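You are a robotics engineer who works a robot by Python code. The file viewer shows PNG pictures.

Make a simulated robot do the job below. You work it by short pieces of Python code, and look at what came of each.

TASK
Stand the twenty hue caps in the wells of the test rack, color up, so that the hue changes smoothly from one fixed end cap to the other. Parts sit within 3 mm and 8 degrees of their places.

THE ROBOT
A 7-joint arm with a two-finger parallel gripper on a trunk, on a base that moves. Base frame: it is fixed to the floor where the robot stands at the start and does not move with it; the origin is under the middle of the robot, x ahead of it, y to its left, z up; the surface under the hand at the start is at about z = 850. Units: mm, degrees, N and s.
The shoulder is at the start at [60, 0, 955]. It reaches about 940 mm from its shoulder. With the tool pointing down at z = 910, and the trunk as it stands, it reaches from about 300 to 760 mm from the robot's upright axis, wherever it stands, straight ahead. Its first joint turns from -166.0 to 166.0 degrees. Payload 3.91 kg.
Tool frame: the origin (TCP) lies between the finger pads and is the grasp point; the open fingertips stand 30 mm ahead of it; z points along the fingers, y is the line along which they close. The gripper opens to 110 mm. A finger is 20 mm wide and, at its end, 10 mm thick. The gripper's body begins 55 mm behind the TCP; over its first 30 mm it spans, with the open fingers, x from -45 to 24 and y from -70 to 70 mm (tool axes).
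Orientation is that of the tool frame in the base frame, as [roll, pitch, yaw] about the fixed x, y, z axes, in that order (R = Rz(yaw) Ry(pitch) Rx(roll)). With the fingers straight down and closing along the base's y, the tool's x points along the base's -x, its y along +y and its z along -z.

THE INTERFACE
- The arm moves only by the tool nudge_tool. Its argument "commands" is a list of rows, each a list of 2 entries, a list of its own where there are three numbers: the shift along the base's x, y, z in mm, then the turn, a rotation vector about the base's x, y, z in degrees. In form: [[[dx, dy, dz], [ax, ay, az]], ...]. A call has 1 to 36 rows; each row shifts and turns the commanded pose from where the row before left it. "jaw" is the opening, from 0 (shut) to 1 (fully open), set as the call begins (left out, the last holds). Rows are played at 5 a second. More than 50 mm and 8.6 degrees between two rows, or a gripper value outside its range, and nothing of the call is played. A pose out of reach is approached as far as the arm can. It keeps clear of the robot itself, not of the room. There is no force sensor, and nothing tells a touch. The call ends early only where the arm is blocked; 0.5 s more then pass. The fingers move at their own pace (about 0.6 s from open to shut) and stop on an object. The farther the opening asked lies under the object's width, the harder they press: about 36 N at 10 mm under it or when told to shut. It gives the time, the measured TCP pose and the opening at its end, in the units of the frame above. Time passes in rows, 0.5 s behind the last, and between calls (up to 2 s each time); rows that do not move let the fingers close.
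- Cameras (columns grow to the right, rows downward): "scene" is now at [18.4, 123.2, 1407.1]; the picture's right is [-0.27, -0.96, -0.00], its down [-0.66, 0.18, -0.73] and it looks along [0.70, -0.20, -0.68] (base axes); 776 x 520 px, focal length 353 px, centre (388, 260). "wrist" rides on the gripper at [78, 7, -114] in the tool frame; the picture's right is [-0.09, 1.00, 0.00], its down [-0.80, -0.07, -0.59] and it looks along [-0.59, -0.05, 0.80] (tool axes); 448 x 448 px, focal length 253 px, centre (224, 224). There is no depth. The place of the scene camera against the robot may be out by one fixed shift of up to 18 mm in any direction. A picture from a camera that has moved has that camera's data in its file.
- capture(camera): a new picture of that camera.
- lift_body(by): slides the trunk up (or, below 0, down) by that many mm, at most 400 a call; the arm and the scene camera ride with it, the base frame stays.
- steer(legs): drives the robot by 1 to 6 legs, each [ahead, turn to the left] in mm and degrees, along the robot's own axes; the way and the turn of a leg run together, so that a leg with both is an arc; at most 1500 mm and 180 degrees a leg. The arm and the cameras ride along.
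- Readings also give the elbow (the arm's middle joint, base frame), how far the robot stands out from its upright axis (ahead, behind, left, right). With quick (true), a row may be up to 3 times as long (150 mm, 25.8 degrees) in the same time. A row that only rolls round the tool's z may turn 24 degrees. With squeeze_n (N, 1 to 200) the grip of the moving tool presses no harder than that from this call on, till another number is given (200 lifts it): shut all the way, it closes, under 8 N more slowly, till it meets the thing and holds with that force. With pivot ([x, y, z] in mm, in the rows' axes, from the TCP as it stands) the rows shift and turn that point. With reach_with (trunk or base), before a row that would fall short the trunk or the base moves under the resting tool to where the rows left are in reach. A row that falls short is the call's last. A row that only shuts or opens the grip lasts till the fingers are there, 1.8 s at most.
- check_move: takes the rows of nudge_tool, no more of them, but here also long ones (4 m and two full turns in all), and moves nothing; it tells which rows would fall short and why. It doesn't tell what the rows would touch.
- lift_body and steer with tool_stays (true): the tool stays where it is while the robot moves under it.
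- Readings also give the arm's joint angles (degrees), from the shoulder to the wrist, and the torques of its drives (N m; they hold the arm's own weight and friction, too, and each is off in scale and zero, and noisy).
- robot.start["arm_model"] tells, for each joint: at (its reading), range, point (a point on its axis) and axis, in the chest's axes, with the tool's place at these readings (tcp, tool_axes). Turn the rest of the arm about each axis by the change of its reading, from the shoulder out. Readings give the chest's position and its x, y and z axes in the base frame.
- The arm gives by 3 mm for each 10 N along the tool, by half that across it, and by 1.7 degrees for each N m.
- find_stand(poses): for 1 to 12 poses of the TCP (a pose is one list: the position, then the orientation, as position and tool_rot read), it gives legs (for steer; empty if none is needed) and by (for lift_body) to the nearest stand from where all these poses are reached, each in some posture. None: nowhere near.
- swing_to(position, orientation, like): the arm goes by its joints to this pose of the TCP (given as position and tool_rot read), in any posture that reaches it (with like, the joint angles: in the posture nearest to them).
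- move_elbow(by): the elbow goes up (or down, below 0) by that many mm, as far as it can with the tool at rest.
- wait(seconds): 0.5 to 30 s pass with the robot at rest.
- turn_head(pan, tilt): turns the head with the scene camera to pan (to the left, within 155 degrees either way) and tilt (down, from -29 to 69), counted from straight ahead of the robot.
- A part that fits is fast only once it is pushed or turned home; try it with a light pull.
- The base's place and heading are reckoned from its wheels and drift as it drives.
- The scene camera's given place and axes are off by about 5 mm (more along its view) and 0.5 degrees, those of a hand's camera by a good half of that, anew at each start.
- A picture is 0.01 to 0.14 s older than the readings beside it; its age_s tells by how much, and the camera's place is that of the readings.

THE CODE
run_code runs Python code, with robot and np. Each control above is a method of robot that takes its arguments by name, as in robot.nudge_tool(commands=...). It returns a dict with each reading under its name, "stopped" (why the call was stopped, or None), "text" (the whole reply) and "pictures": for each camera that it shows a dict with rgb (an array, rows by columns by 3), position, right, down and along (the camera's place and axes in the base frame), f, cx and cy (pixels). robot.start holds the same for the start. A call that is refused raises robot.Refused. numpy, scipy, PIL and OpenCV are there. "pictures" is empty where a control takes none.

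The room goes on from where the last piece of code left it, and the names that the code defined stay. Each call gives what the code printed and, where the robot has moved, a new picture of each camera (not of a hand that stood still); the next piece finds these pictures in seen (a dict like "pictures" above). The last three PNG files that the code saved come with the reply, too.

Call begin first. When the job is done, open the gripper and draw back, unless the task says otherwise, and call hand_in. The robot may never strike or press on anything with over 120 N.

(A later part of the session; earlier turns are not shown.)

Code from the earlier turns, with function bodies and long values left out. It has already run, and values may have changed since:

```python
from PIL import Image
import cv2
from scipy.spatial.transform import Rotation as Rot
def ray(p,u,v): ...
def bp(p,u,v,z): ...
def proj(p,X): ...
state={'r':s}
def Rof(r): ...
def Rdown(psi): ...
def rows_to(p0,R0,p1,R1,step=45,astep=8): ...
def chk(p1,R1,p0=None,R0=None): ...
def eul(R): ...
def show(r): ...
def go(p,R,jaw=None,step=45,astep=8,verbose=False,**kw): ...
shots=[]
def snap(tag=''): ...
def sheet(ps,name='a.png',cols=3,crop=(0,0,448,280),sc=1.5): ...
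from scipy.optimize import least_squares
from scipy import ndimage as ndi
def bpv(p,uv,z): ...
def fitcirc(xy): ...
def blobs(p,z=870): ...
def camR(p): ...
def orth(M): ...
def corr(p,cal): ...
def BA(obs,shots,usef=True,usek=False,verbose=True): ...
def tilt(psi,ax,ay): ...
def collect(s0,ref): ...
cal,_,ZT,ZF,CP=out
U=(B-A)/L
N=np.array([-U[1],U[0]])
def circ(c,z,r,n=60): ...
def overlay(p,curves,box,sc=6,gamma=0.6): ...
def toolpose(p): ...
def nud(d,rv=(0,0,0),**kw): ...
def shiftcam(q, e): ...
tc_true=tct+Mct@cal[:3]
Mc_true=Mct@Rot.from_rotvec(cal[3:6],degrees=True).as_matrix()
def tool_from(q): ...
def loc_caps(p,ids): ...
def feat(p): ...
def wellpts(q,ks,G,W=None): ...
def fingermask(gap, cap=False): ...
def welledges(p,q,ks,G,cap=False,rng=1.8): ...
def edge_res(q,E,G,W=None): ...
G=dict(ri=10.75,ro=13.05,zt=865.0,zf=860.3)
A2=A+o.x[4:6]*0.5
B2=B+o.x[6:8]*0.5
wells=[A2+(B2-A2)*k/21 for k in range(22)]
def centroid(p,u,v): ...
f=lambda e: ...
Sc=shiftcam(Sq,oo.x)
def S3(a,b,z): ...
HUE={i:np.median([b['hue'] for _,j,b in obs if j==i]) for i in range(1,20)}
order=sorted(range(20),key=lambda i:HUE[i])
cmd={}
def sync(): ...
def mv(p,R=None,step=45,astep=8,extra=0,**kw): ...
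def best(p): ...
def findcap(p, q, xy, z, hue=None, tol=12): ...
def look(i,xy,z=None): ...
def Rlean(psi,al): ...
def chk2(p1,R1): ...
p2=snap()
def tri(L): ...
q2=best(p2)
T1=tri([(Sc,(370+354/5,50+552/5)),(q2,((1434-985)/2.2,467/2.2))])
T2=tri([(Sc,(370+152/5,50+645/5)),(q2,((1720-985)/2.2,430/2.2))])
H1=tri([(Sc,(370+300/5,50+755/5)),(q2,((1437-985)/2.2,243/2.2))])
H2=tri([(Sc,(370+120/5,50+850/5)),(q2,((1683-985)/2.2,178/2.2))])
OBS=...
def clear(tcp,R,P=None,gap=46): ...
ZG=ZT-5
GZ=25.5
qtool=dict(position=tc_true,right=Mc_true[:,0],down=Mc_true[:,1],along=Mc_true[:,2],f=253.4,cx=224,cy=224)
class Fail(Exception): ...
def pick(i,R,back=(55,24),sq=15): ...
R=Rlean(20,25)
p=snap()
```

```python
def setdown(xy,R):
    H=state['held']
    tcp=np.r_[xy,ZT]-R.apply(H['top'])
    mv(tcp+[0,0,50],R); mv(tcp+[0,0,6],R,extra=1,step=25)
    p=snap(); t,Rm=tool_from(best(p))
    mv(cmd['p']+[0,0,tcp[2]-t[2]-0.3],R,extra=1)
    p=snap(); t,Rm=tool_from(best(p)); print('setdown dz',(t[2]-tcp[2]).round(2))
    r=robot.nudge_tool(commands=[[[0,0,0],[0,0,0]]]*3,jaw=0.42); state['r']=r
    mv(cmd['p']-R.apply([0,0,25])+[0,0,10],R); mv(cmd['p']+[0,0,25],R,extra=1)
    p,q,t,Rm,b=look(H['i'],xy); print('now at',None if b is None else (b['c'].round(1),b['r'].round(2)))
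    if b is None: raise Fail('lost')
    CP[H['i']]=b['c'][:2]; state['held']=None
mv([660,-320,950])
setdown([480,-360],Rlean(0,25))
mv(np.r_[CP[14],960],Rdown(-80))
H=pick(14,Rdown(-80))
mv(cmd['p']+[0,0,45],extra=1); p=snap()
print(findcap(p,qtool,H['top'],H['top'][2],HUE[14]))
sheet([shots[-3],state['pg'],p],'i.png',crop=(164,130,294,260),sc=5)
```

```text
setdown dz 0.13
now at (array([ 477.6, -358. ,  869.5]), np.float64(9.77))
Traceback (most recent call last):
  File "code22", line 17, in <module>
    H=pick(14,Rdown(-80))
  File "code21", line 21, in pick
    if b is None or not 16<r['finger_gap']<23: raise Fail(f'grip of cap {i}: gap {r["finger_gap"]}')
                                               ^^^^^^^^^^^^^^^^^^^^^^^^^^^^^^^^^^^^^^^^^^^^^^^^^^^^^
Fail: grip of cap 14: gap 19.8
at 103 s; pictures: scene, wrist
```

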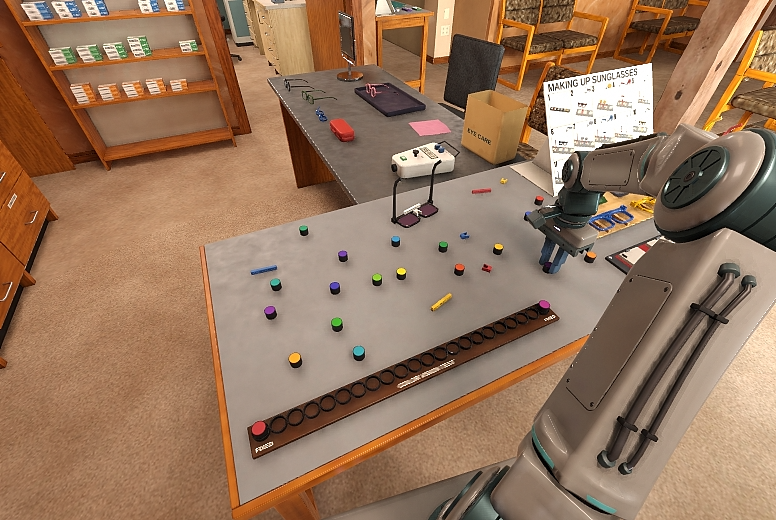

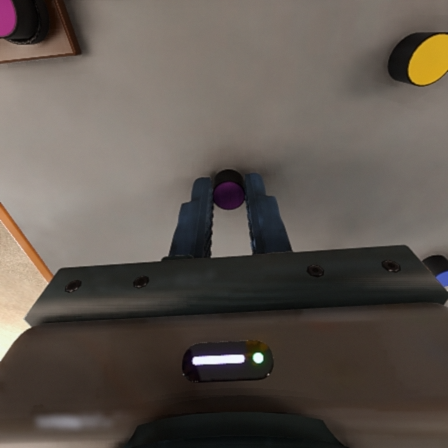

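```python
pre=shots[-2]; pg=shots[-1]
mv(cmd['p']+[0,0,45],extra=1); p=snap()
def sil(p,x0,y0,zt,h=17.5,rho=10.4,verbose=False):
    # outline of an upright cap in the tool frame: near bottom arc and far top arc
    L=p['rgb'].astype(np.float32).mean(2); E=[]
    for ty,z,a0 in ((0,zt+h,0),(1,zt,np.pi)):
        for a in a0+np.linspace(-0.85,0.85,21):
            n=np.array([np.cos(a),np.sin(a),0]); t=np.arange(-3.5,3.51,0.1)
            X=np.array([x0,y0,z])+np.outer(rho+t,n); uv=proj(qtool,X)
            vv=ndi.map_coordinates(L,[uv[:,1]-0.5,uv[:,0]-0.5],order=1); g=ndi.gaussian_filter1d(vv,2.5,order=1)
            j=np.argmax(g[4:-4])+4
            if g[j]<0.5 or j in(4,len(g)-5): continue
            dd=0.5*(g[j-1]-g[j+1])/(g[j-1]-2*g[j]+g[j+1]); E.append((ty,*proj(qtool,X[j]+n*0.1*dd)))
    E=np.array(E); out=[]
    for ty,z in ((0,zt+h),(1,zt)):
        W=bpv(qtool,E[E[:,0]==ty,1:],z)[:,:2]
        o=least_squares(lambda x:np.linalg.norm(W-x,axis=1)-rho,[x0,y0],loss='cauchy',f_scale=0.15); out.append((o.x.round(2),len(W),np.median(np.abs(o.fun)).round(2)))
    return out,E
q=best(pre); t,Rm=tool_from(q); b=findcap(pre,q,CP[14],ZT,HUE[14]); top=Rm.inv().apply(b['c']-t); print(top,b['r'])
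ims=[]
for pp in (pre,pg,p):
    o_,E=sil(pp,*top); print(o_)
    im=(255*(pp['rgb'][150:230,190:270]/255.)**0.55).astype(np.uint8); im=cv2.resize(im,None,fx=8,fy=8,interpolation=cv2.INTER_CUBIC)
    for e in E: cv2.circle(im,tuple(int(v) for v in (e[1:]-[190,150])*8),1,(255,0,0),-1)
    ims.append(im)
Image.fromarray(np.hstack(ims)).save('i.png')
```

```text
warn: off by [-1.7  3.8 -1. ]
[-1.30009507 -0.26183266 21.17438355] 9.730509109496685
[(array([-1.97, -0.26]), 21, np.float64(0.04)), (array([-1.37, -0.27]), 21, np.float64(0.08))]
[(array([-1.52, -0.29]), 21, np.float64(0.08)), (array([-1.02, -0.26]), 21, np.float64(0.04))]
[(array([-1.57, -0.23]), 21, np.float64(0.06)), (array([-0.93, -0.24]), 21, np.float64(0.08))]
at 104 s; pictures: scene, wrist, i.png
```

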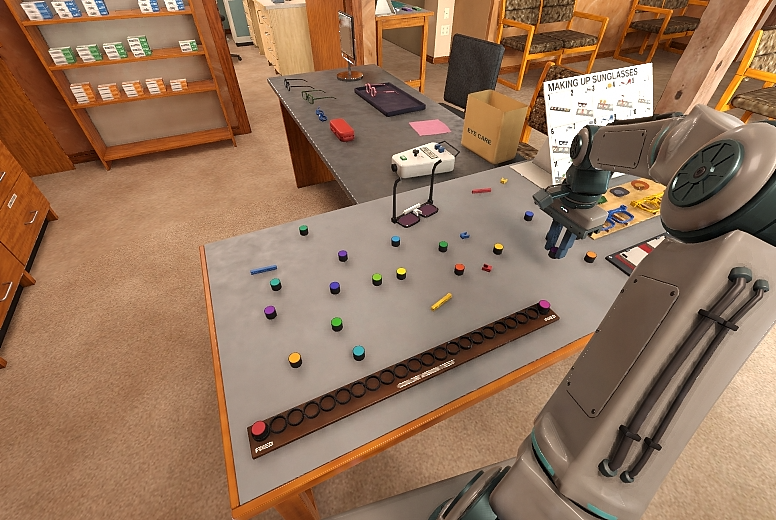

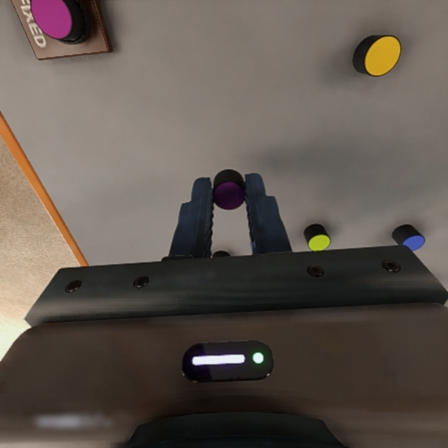

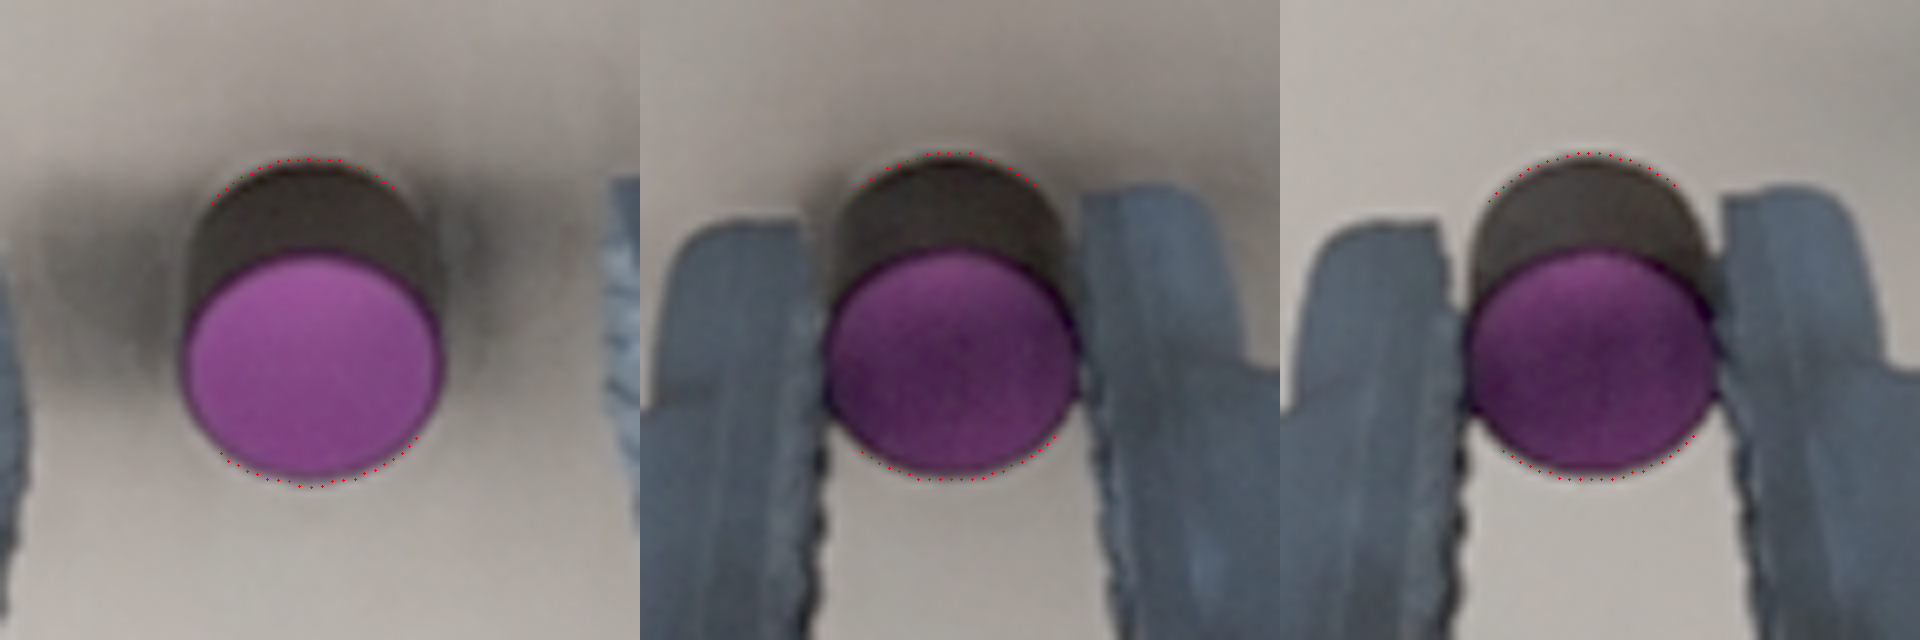

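```python
HC=17.6
filled={}
refs={0:(np.r_[A2,ZF],359),21:(np.r_[B2,ZF],321)}
def resync():
    p=snap('sync'); t,R=tool_from(best(p)); cmd['p']=t.copy()
def localize(p,k,cap=True,extra=()):
    q0=best(p); q=q0
    ks=[j for j in range(max(1,k-5),min(21,k+6)) if j not in filled and not any((j+d) in filled or (j+d) in (0,21) for d in occl(q0,j))]
    O=[]
    for j in refs:
        if (j in (0,21) or j in extra) and abs(j-k)<=3:
            X,h=refs[j]; uv=proj(q0,X)
            if uv[1]<170 and uv[1]>22:
                b=findcap(p,q0,X,X[2],h)
                if b is not None and b['med']<0.15 and 9.3<b['r']<10.4: O.append((X,b['uv']))
    for it,rng in enumerate((2.2,1.2)):
        E=welledges(p,q,ks,G,cap=cap,rng=rng) if ks else []
        def f(e):
            qq=shiftcam(q0,e); r=[e[:3]/0.6,e[3:]/0.07]
            if len(E): r.append(edge_res(qq,E,G)/0.35)
            for X,uv in O: r.append(np.tile((proj(qq,X)-uv)/0.4,4))
            return np.concatenate(r)
        o=least_squares(f,np.zeros(6),loss='soft_l1',f_scale=1.0); q=shiftcam(q0,o.x)
    return q,dict(e=o.x,n=len(E),no=len(O),med=np.median(np.abs(edge_res(q,E,G))) if len(E) else 0,E=E)
def occl(q,j):
    # neighbours whose cap would hide well j
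    s_=(wells[j]-q['position'][:2])@U
    return (-1,) if s_>20 else ((1,) if s_<-20 else ())
def heldmeasure(zt):
    p=snap(); o_,E=sil(p,0,-0.25,zt); (b0,n0,m0),(b1,n1,m1)=o_
    return np.r_[(b0+[0.58,0]+b1)/2,zt],b1[0]-b0[0]-0.58,(n0,n1,m0,m1)
def capworld(q,H):
    t,R=tool_from(q); return t+R.apply(H['top']+[0,0,HC])
top,dl,info=heldmeasure(top[2]); print(top,dl,info)
H=dict(i=14,top=top); state['held']=H
Rp=Rdown(np.degrees(np.arctan2(U[1],U[0])))
resync(); k=20
mv(np.r_[wells[k],888]-Rp.apply(top+[0,0,HC])+[0,0,10],Rp)
mv(cmd['p']-[0,0,10],extra=1)
def obsplace(k,verbose=True):
    p=snap(); q,inf=localize(p,k); cb=capworld(q,state['held']); d=cb[:2]-wells[k]
    if verbose: print(f"  k{k} along {d@U:.2f} across {d@N:.2f} zb {cb[2]:.2f} | e",inf['e'].round(2),inf['n'],inf['no'],round(inf['med'],2))
    return p,q,inf,cb,d
p,q,inf,cb,d=obsplace(k)
def dbg(p,q,inf,k,box=(150,0,310,250),sc=5):
    im=(255*(p['rgb']/255.)**0.55).astype(np.uint8); im=np.array(Image.fromarray(im).crop(box).resize(((box[2]-box[0])*sc,(box[3]-box[1])*sc),Image.BICUBIC))
    for e in inf['E']: cv2.circle(im,tuple(int(v) for v in (e[0]-box[:2])*sc),1,(255,0,0),-1)
    for uv in proj(q,circ(wells[k],G['zt'],11)): cv2.circle(im,tuple(int(v) for v in (uv-box[:2])*sc),1,(0,255,0),-1)
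    return im
ims=[dbg(p,q,inf,k)]
mv(cmd['p']+np.r_[-d,874-cb[2]],extra=1); p,q,inf,cb,d=obsplace(k); ims.append(dbg(p,q,inf,k))
Image.fromarray(np.hstack(ims)).save('i.png')
```

```text
[-0.955      -0.225      21.17438355] 0.050000000000000044 (21, 21, np.float64(0.08), np.float64(0.05))
  k20 along 0.70 across 1.46 zb 888.59 | e [ 1.32  0.21  0.57  0.   -0.02 -0.06] 155 0 0.19
  k20 along -0.08 across 0.03 zb 874.46 | e [ 1.07  0.76  0.04  0.01 -0.02 -0.02] 139 0 0.2
at 106 s; pictures: scene, wrist, i.png
```

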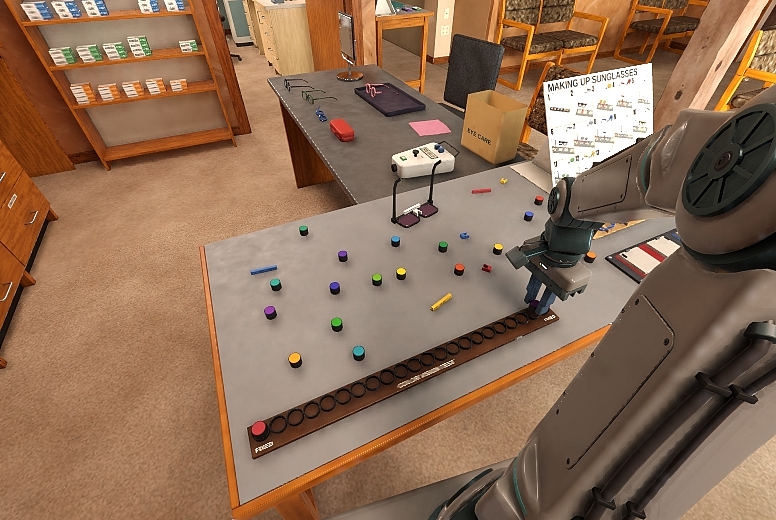

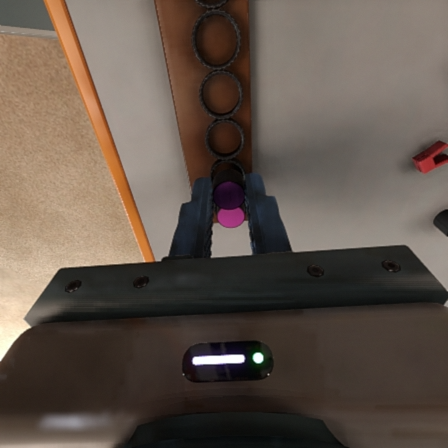

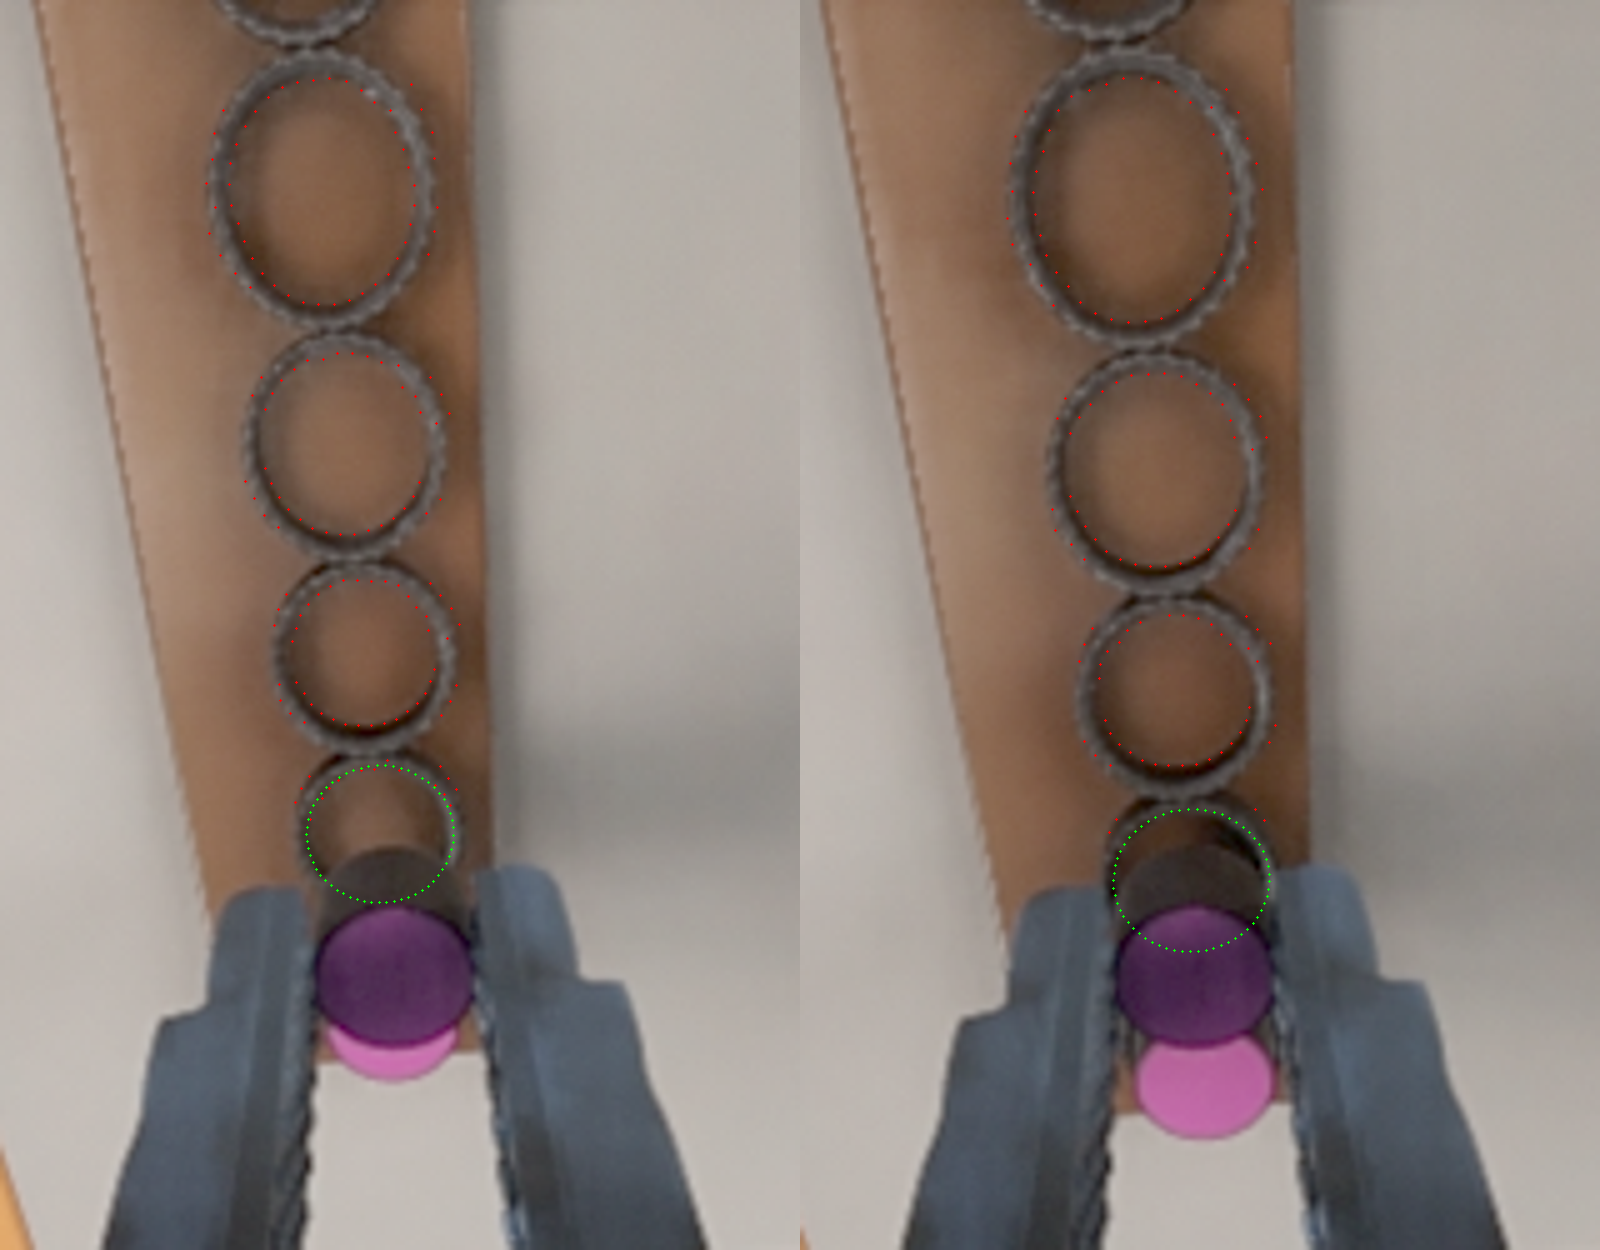

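```python
def capv(p,H):
    o_,E=sil(p,*H['top']); return o_[1]
ims=[]
for zb in (869,866.3,863.5,860.8):
    mv(cmd['p']+np.r_[-d*0.8,zb-cb[2]],extra=1); p,q,inf,cb,d=obsplace(k)
    X,h=refs[21]; b=findcap(p,q,X,X[2],h); print('    fixed',None if b is None else ((b['c'][:2]-X[:2])@np.c_[U,N]).round(2),state['r']['joint torques'],state['r']['finger_gap'])
    ims.append(dbg(p,q,inf,k,box=(190,110,270,250),sc=6))
    if np.linalg.norm(d)>0.7 and zb>865: print('not centred'); break
Image.fromarray(np.hstack(ims)).save('i.png')
```

```text
k20 along 0.74 across -0.32 zb 870.57 | e [ 0.28  1.4   1.44  0.01 -0.    0.01] 135 0 0.18
    fixed [-0.12 -0.23] [-0.49, -11.48, 0.89, -7.51, -0.11, -0.06, -0.15] 19.8
not centred
at 107 s; pictures: scene, wrist, i.png
```

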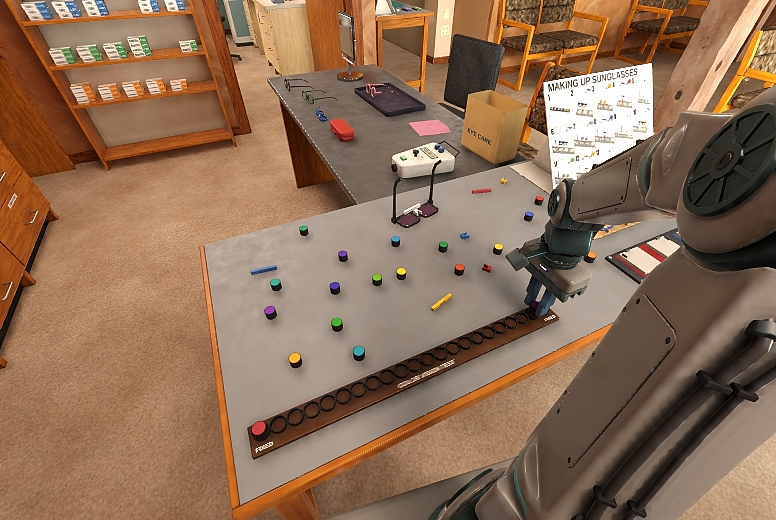

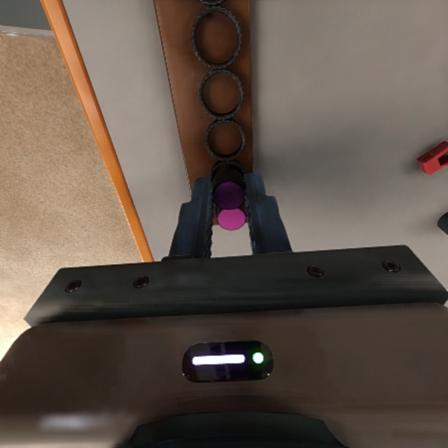

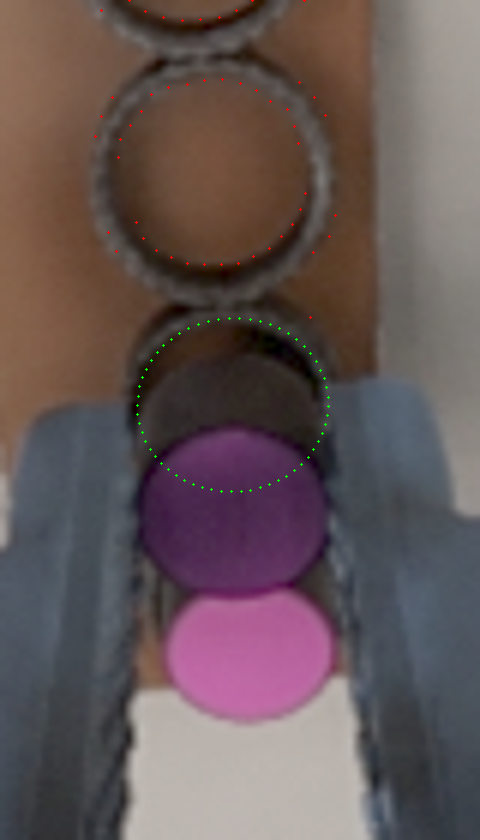

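```python
ims=[]
def center(k,zb,d,cb,tol=0.45,n=6):
    for it in range(n):
        mv(cmd['p']+np.r_[-d*0.8,(zb-cb[2])*(1 if it==0 else 0.5)],extra=1); p,q,inf,cb,d=obsplace(k)
        if np.linalg.norm(d)<tol: break
    return p,q,inf,cb,d
p,q,inf,cb,d=center(k,867.3,d,cb); ims.append(dbg(p,q,inf,k,box=(190,110,270,250),sc=6))
if np.linalg.norm(d)<0.5:
  for zb in (863.5,860.8):
    mv(cmd['p']+np.r_[-d*0.5,zb-cb[2]],extra=1); p,q,inf,cb,d=obsplace(k)
    X,h=refs[21]; b=findcap(p,q,X,X[2],h); print('    fixed',None if b is None else ((b['c'][:2]-X[:2])@np.c_[U,N]).round(2),state['r']['joint torques'],state['r']['finger_gap'])
    ims.append(dbg(p,q,inf,k,box=(190,110,270,250),sc=6))
    if cb[2]-zb>1.8: print('held up?'); break
Image.fromarray(np.hstack(ims)).save('i.png')
```

```text
k20 along 1.10 across -0.29 zb 866.85 | e [ 0.8   0.14  0.73 -0.01 -0.01  0.  ] 131 0 0.21
  k20 along -0.32 across -0.69 zb 866.62 | e [ 0.12  0.53  0.47 -0.    0.   -0.02] 135 0 0.19
  k20 along -0.04 across -0.06 zb 867.25 | e [ 0.35  0.49  0.88  0.01 -0.01 -0.02] 136 0 0.21
  k20 along 0.35 across 0.09 zb 863.29 | e [ 0.61  0.82  0.7   0.01 -0.01 -0.  ] 131 0 0.17
    fixed [-0.1  -0.14] [-0.6, -11.79, 1.51, -7.2, -0.14, -0.34, -0.11] 19.8
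  k20 along 0.40 across -0.11 zb 860.65 | e [ 0.85 -0.15  0.68 -0.01 -0.01  0.  ] 132 0 0.16
    fixed [-0.01 -0.34] [-0.41, -11.45, 0.72, -7.25, -0.12, -0.17, -0.05] 19.8
at 110 s; pictures: scene, wrist, i.png
```

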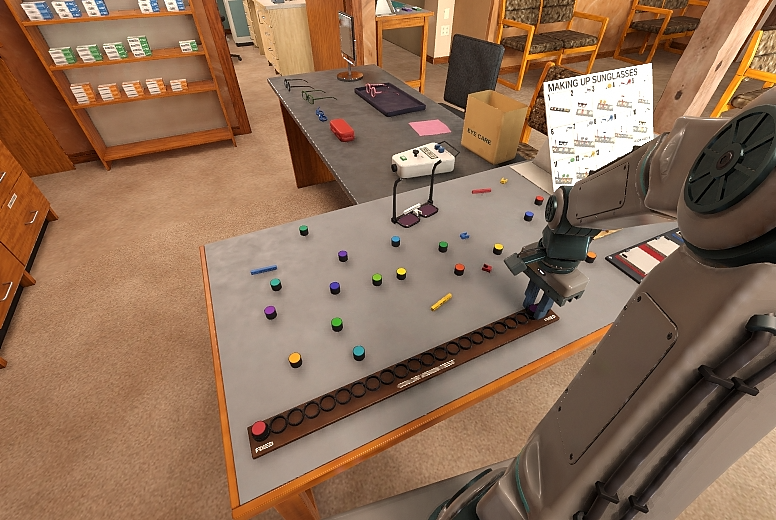

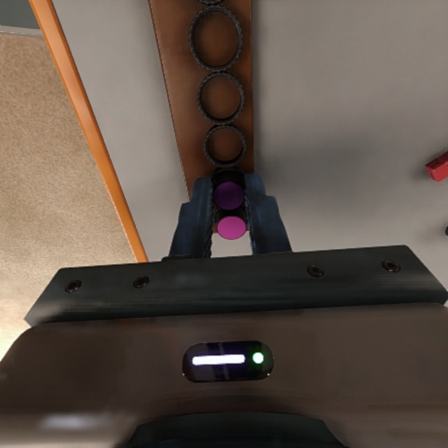

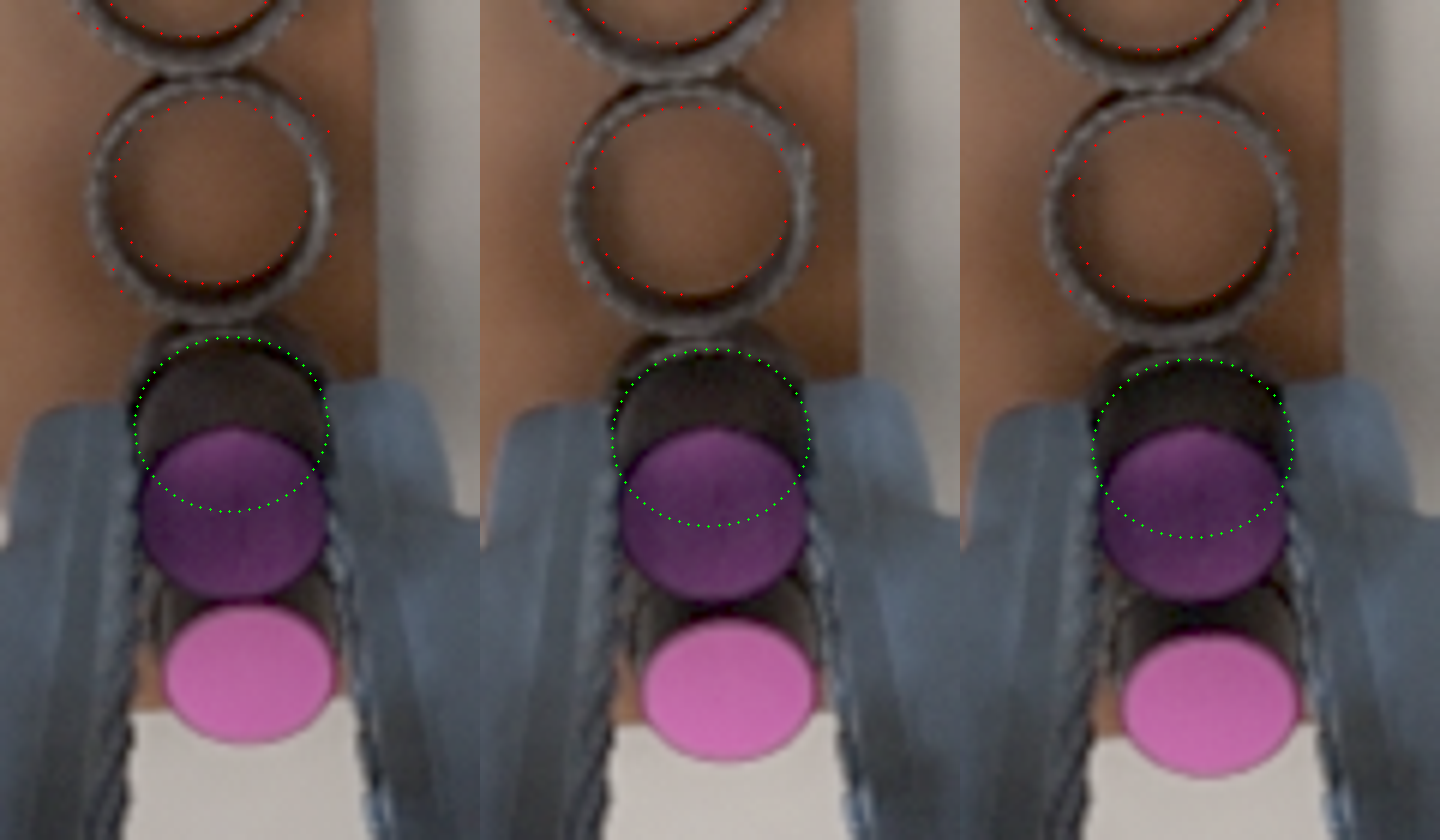

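```python
def seat(k,i,verbose=True):
    p=snap(); q,inf=localize(p,k,cap=False); b=findcap(p,q,wells[k],ZF,HUE[i])
    if b is None: print('   seat: cap not found'); return p,None
    d=(b['c'][:2]-wells[k])@np.c_[U,N]
    if verbose: print(f"   seat k{k}: along {d[0]:.2f} across {d[1]:.2f} r {b['r']:.2f} med {b['med']:.2f} hue {b['hue']:.0f}")
    return p,(d,b)
mv(cmd['p']+[0,0,-0.5],extra=0)
r=robot.nudge_tool(commands=[[[0,0,0],[0,0,0]]]*3,jaw=0.33); state['r']=r; filled[k]=14; state['held']=None
pa,sa=seat(k,14)
mv(cmd['p']+[0,0,30],extra=1,step=15); pb,sb=seat(k,14)
mv(cmd['p']+np.r_[U*60,0],jaw=0.42,extra=1); pc,sc_=seat(k,14)
sheet([pa,pb,pc],'i.png',crop=(164,20,294,260),sc=4)
```

```text
seat k20: along 0.15 across -0.04 r 9.91 med 0.13 hue 298
   seat k20: along 0.36 across 0.03 r 9.93 med 0.07 hue 304
   seat k20: along 0.44 across -0.03 r 9.75 med 0.02 hue 307
at 113 s; pictures: scene, wrist, i.png
```

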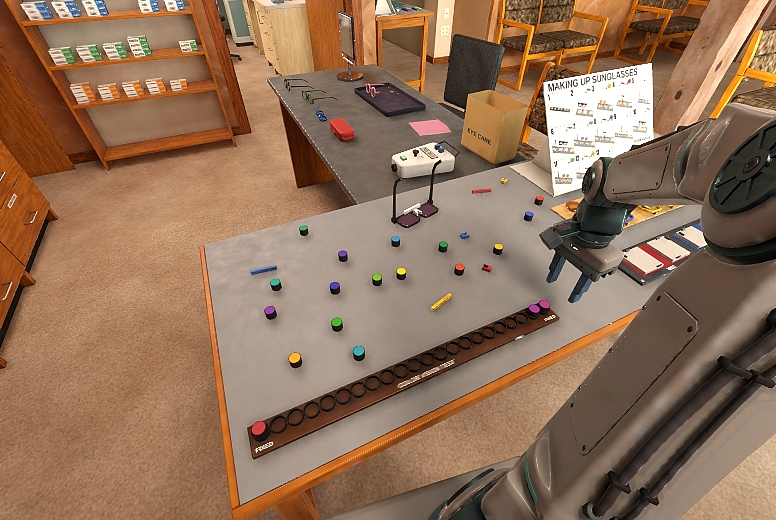

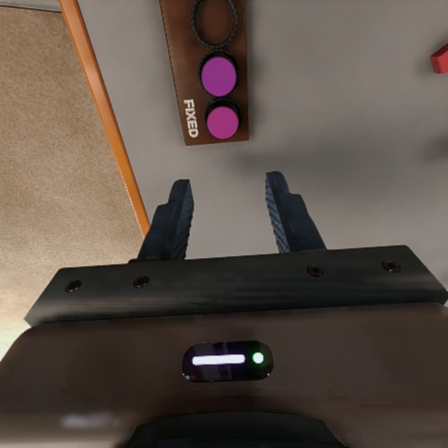

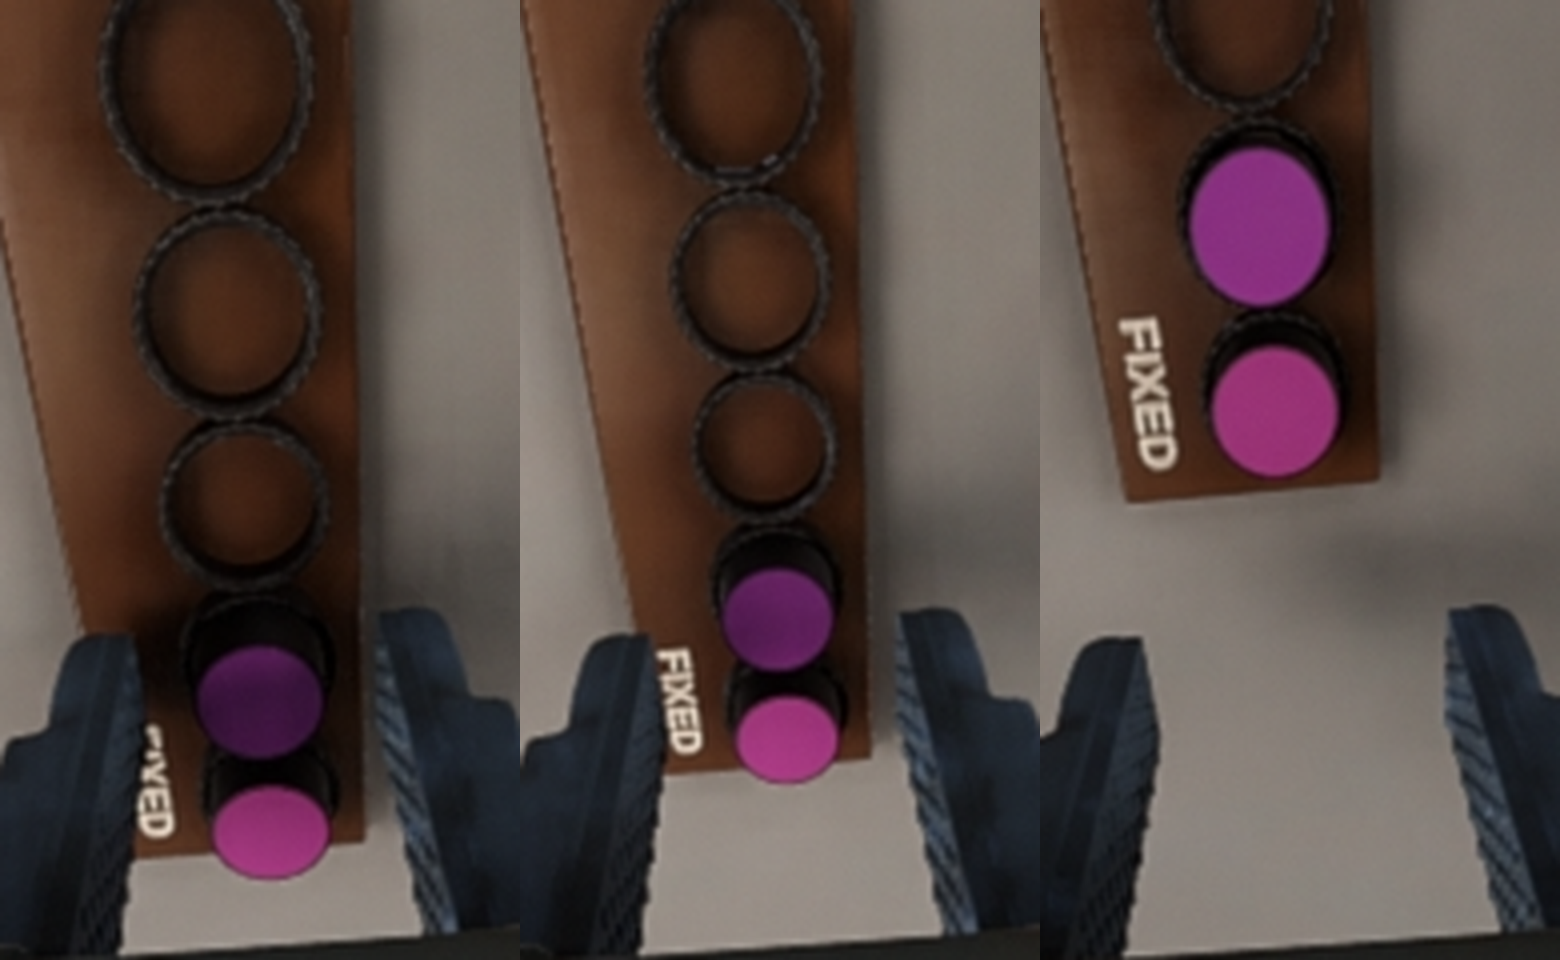

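```python
SIGN=np.vstack([np.linspace([740,-552,852],[845,-535,1125],30),np.linspace([760,-680,852],[865,-660,1125],30),np.linspace([750,-615,852],[855,-598,1125],30)])
def pathclear(p1,R1,lim=18):
    p0,R0=cmd['p'],cmd['R']; rv=(R1*R0.inv()).as_rotvec(); m=1e9
    for s_ in np.linspace(0,1,25):
        m=min(m,clear(p0+(np.array(p1)-p0)*s_,Rot.from_rotvec(rv*s_)*R0,np.vstack([OBS,SIGN])).min())
    if m<lim: raise Fail(f'path clearance {m}')
    return m
def travel(p1,R1,**kw):
    pathclear(p1,R1); c=chk2(p1,R1)
    if not c.startswith('every row'): raise Fail(c)
    mv(p1,R1,**kw)
def pick(i,R,back=(58,24),sq=15):
    ax=R.apply([0,0,1]); c=np.array(CP[i]); zs=[]
    tgt=lambda c,bk: np.r_[c[:2],ZG]-ax*(GZ+bk)
    travel(tgt(c,back[0]),R,jaw=0.42,extra=1)
    for bk in (back[1],0,None):
        p,q,t,Rm,b=look(i,c)
        if b is None or np.linalg.norm(b['c'][:2]-c[:2])>5 or b['med']>0.3 or not 9.2<b['r']<10.5:
            if bk!=back[1]: mv(cmd['p']-ax*(back[0]-(0 if bk is None else back[1])),R,extra=1)
            raise Fail(f'cap {i} not as expected: {b}')
        c=b['c']; zs.append(b['r'])
        if bk==back[1]: hue=b['hue']
        if bk is None: break
        cmd['p']=t.copy(); pathclear(tgt(c,bk),R)
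        mv(tgt(c,bk),R,extra=1,step=20)
    off=Rm.inv().apply(np.r_[c[:2],ZG]-t)-[0,0,GZ]
    if np.abs(off).max()>2.0:
        mv(cmd['p']+Rm.apply(off),R,extra=1); p,q,t,Rm,b=look(i,c); c=b['c']; off=Rm.inv().apply(np.r_[c[:2],ZG]-t)-[0,0,GZ]
    top=Rm.inv().apply(c-t)
    r=robot.nudge_tool(commands=[[[0,0,0],[0,0,0]]]*3,jaw=0,squeeze_n=sq); state['r']=r
    state['pg']=snap()
    if not 18<r['finger_gap']<22: raise Fail(f'grip of cap {i}: gap {r["finger_gap"]}')
    top[1]=-0.25
    H=dict(i=i,top=top); state['held']=H
    print('pick',i,'hue',round(hue),'gap',r['finger_gap'],'top',top.round(2),'r',np.round(zs,2))
    mv(cmd['p']+[0,0,15],R,step=15); mv(cmd['p']-ax*38,R,extra=1)
    return H
def remeasure():
    H=state['held']; top,dl,info=heldmeasure(H['top'][2])
    print('  held',top.round(2),'dl',round(dl,2),info)
    if min(info[:2])<14 or max(info[2:])>0.2 or abs(dl)>0.5 or abs(top[0]-H['top'][0])>1.3: raise Fail('held cap outline odd')
    H['top']=top
def discuv(p):
    # centre of the held cap's colored top in the picture, from its saturation
    H=state['held']; u,v=proj(qtool,H['top']); a=p['rgb'][int(v)-22:int(v)+22,int(u)-13:int(u)+14].astype(np.float32)
    return a
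def place(k,Rp=Rp,dbgims=None):
    H=state['held']; i=H['i']; resync()
    tcp=np.r_[wells[k],888]-Rp.apply(H['top']+[0,0,HC])
    travel(tcp+[0,0,16],Rp); mv(tcp,Rp,extra=1)
    log=[]
    def ob():
        p,q,inf,cb,d=obsplace(k,False); log.append(f"({d@U:.1f},{d@N:.1f},{cb[2]:.1f})")
        if (inf['n']<40 and inf['no']==0) or inf['med']>0.35 or np.abs(inf['e'][:3]).max()>3: print(log,inf['n'],inf['no'],inf['med'],inf['e']); raise Fail('localisation poor')
        return p,q,inf,cb,d
    p,q,inf,cb,d=ob()
    mv(cmd['p']+np.r_[-d,880-cb[2]],extra=1); p,q,inf,cb,d=ob()
    if np.linalg.norm(d)>2.5: mv(cmd['p']+np.r_[-d,0],extra=1); p,q,inf,cb,d=ob()
    mv(cmd['p']+np.r_[-d*0.8,871-cb[2]],extra=1); p,q,inf,cb,d=ob()
    for it in range(9):
        mv(cmd['p']+np.r_[-d*0.75,(867.3-cb[2])*(1 if it==0 else 0.5)],extra=1); p,q,inf,cb,d=ob()
        if np.linalg.norm(d)<0.45: break
    else: print(log); raise Fail('not centred')
    p_h=p
    for zb in (863.5,860.4):
        mv(cmd['p']+np.r_[-d*0.5,zb-cb[2]],extra=1); p,q,inf,cb,d=ob()
        if cb[2]-zb>2.0: print(log); raise Fail('held up')
    print('  place',k,' '.join(log))
    p_in=p
    r=robot.nudge_tool(commands=[[[0,0,0],[0,0,0]]]*3,jaw=0.33); state['r']=r; filled[k]=i; state['held']=None
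    mv(cmd['p']+[0,0,30],extra=1,step=15); pb,sb=seat(k,i)
    mv(cmd['p']+[0,0,22],jaw=0.42)
    recent.extend([p_h,p_in,pb])
    if sb is None or np.abs(sb[0]).max()>1.3 or sb[1]['med']>0.2: raise Fail('seat odd')
    refs[k]=(sb[1]['c'],HUE[i]); CP[i]=wells[k]
def do(k,psi=None):
    i=order[k-1]; R=Rp if psi is None else Rdown(psi)
    resync(); pick(i,R); remeasure(); place(k)
def report(name='i.png'):
    if recent: sheet(recent[-12:],name,cols=min(6,len(recent)),crop=(184,110,274,260),sc=3.5)
    recent.clear()
recent=[]
mv(cmd['p']+[0,0,22])
try: do(19)
finally: report(); show(state['r'])
```

```text
warn: off by [-2.2 -3.   2. ]
pick 2 hue 286 gap 19.7 top [ 1.07 -0.25 19.68] r [9.81 9.82 9.64]
  held [ 1.44 -0.32 19.68] dl 0.11 (21, 21, np.float64(0.05), np.float64(0.05))
  place 19 (-1.0,0.7,890.5) (0.7,0.3,878.6) (0.8,0.0,870.9) (0.3,0.0,867.3) (0.1,0.2,864.7) (0.3,0.0,860.8)
   seat k19: along 0.31 across 0.06 r 9.81 med 0.08 hue 282
130.8 [369.2, -227.2, 950.4] [179.9, 0.2, 100.3] 45.8 [73.2, 7.6, 39.7, 119.8, -6.0, 54.2, 49.5] elbow [106.2, -65.7, 1328.2] chest [0.1, -0.1, 954.7] None
at 131 s; pictures: scene, wrist, i.png
```

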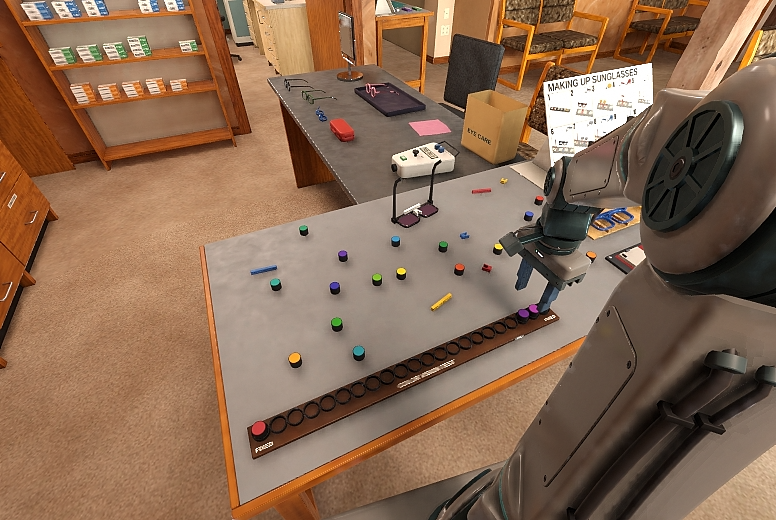

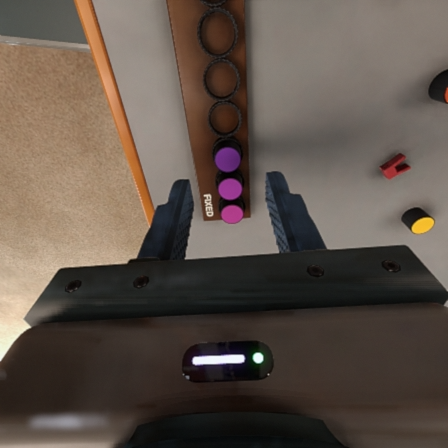

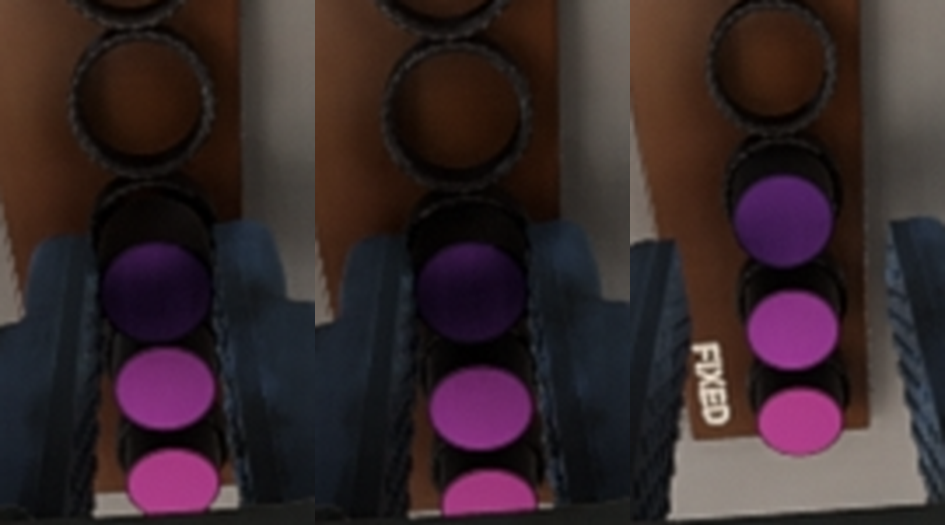

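```python
try:
    do(18); do(17)
finally: report(); show(state['r'])
for i in (15,18,10,0,16):
    for psi in (-80,-35,-15,10):
        t=np.r_[CP[i],890]; print(i,psi,clear(t,Rdown(psi),np.vstack([OBS,SIGN])).min(),chk2(t+[0,0,58],Rdown(psi))[:70],'|',chk2(t,Rdown(psi))[:70])
```

```text
pick 3 hue 265 gap 20.0 top [-0.44 -0.25 19.95] r [9.77 9.73 9.72]
  held [-0.94 -0.32 19.95] dl 0.03 (21, 21, np.float64(0.06), np.float64(0.08))
  place 18 (-0.4,0.3,887.0) (1.3,0.1,881.2) (-0.2,0.7,870.6) (0.4,0.2,866.9) (0.1,-0.0,863.6) (-0.3,0.2,861.6)
   seat k18: along -0.55 across 0.13 r 9.82 med 0.11 hue 262
pick 4 hue 245 gap 20.1 top [ 0.65 -0.25 20.95] r [9.74 9.69 9.7 ]
  held [ 0.35 -0.3  20.95] dl 0.12 (21, 21, np.float64(0.04), np.float64(0.08))
  place 17 (0.0,0.0,887.3) (-1.2,-0.6,880.8) (0.9,0.9,871.2) (0.2,-0.0,867.2) (0.2,0.2,863.4) (-0.5,0.2,860.7)
   seat k17: along -0.46 across 0.24 r 9.86 med 0.07 hue 243
163.4 [361.0, -173.9, 951.6] [179.9, 0.2, 100.2] 46.2 [75.1, 1.0, 45.3, 125.7, -0.8, 53.4, 50.4] elbow [93.8, -23.2, 1335.0] chest [0.5, 0.6, 954.6] None
15 -80 100.0 would fall short: row 9 (row 9: the arm is stretched; short by 24.0 mm | would fall short: row 9 (row 9: the arm is stretched; short by 10.0 mm
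15 -35 118.0 would fall short: row 9 (row 9: the arm is stretched; short by 24.0 mm | would fall short: row 9 (row 9: the arm is stretched; short by 11.0 mm
15 -15 97.0 would fall short: row 9 (row 9: the arm is stretched; short by 24.0 mm | would fall short: row 9 (row 9: the arm is stretched; short by 11.0 mm
15 10 87.0 would fall short: row 12 (row 12: the arm is stretched; short by 26.0  | would fall short: row 12 (row 12: the arm is stretched; short by 12.0 
18 -80 130.0 every row is in reach | every row is in reach
18 -35 154.0 every row is in reach | every row is in reach
18 -15 165.0 every row is in reach | every row is in reach
18 10 146.0 every row is in reach | every row is in reach
10 -80 0.0 every row is in reach | every row is in reach
10 -35 22.0 every row is in reach | every row is in reach
10 -15 23.0 every row is in reach | every row is in reach
10 10 11.0 every row is in reach | every row is in reach
0 -80 174.0 would fall short: row 12 (row 12: the arm is stretched; short by 5.0 m | every row is in reach
0 -35 143.0 would fall short: row 12 (row 12: the arm is stretched; short by 5.0 m | every row is in reach
0 -15 154.0 would fall short: row 12 (row 12: the arm is stretched; short by 5.0 m | every row is in reach
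0 10 152.0 would fall short: row 12 (row 12: the arm is stretched; short by 5.0 m | every row is in reach
16 -80 19.0 would fall short: row 9, 10, 11 (row 9: the arm is stretched; short by | would fall short: row 9, 10, 11 (row 9: the arm is stretched; short by
16 -35 35.0 would fall short: row 9, 10, 11 (row 9: the arm is stretched; short by | would fall short: row 9, 10, 11 (row 9: the arm is stretched; short by
16 -15 24.0 would fall short: row 9, 10, 11 (row 9: the arm is stretched; short by | would fall short: row 9, 10, 11 (row 9: the arm is stretched; short by
16 10 1.0 would fall short: row 10, 11, 12 (row 10: the arm is stretched; short  | would fall short: row 10, 11, 12 (row 10: the arm is stretched; short
at 163 s; pictures: scene, wrist, i.png
```

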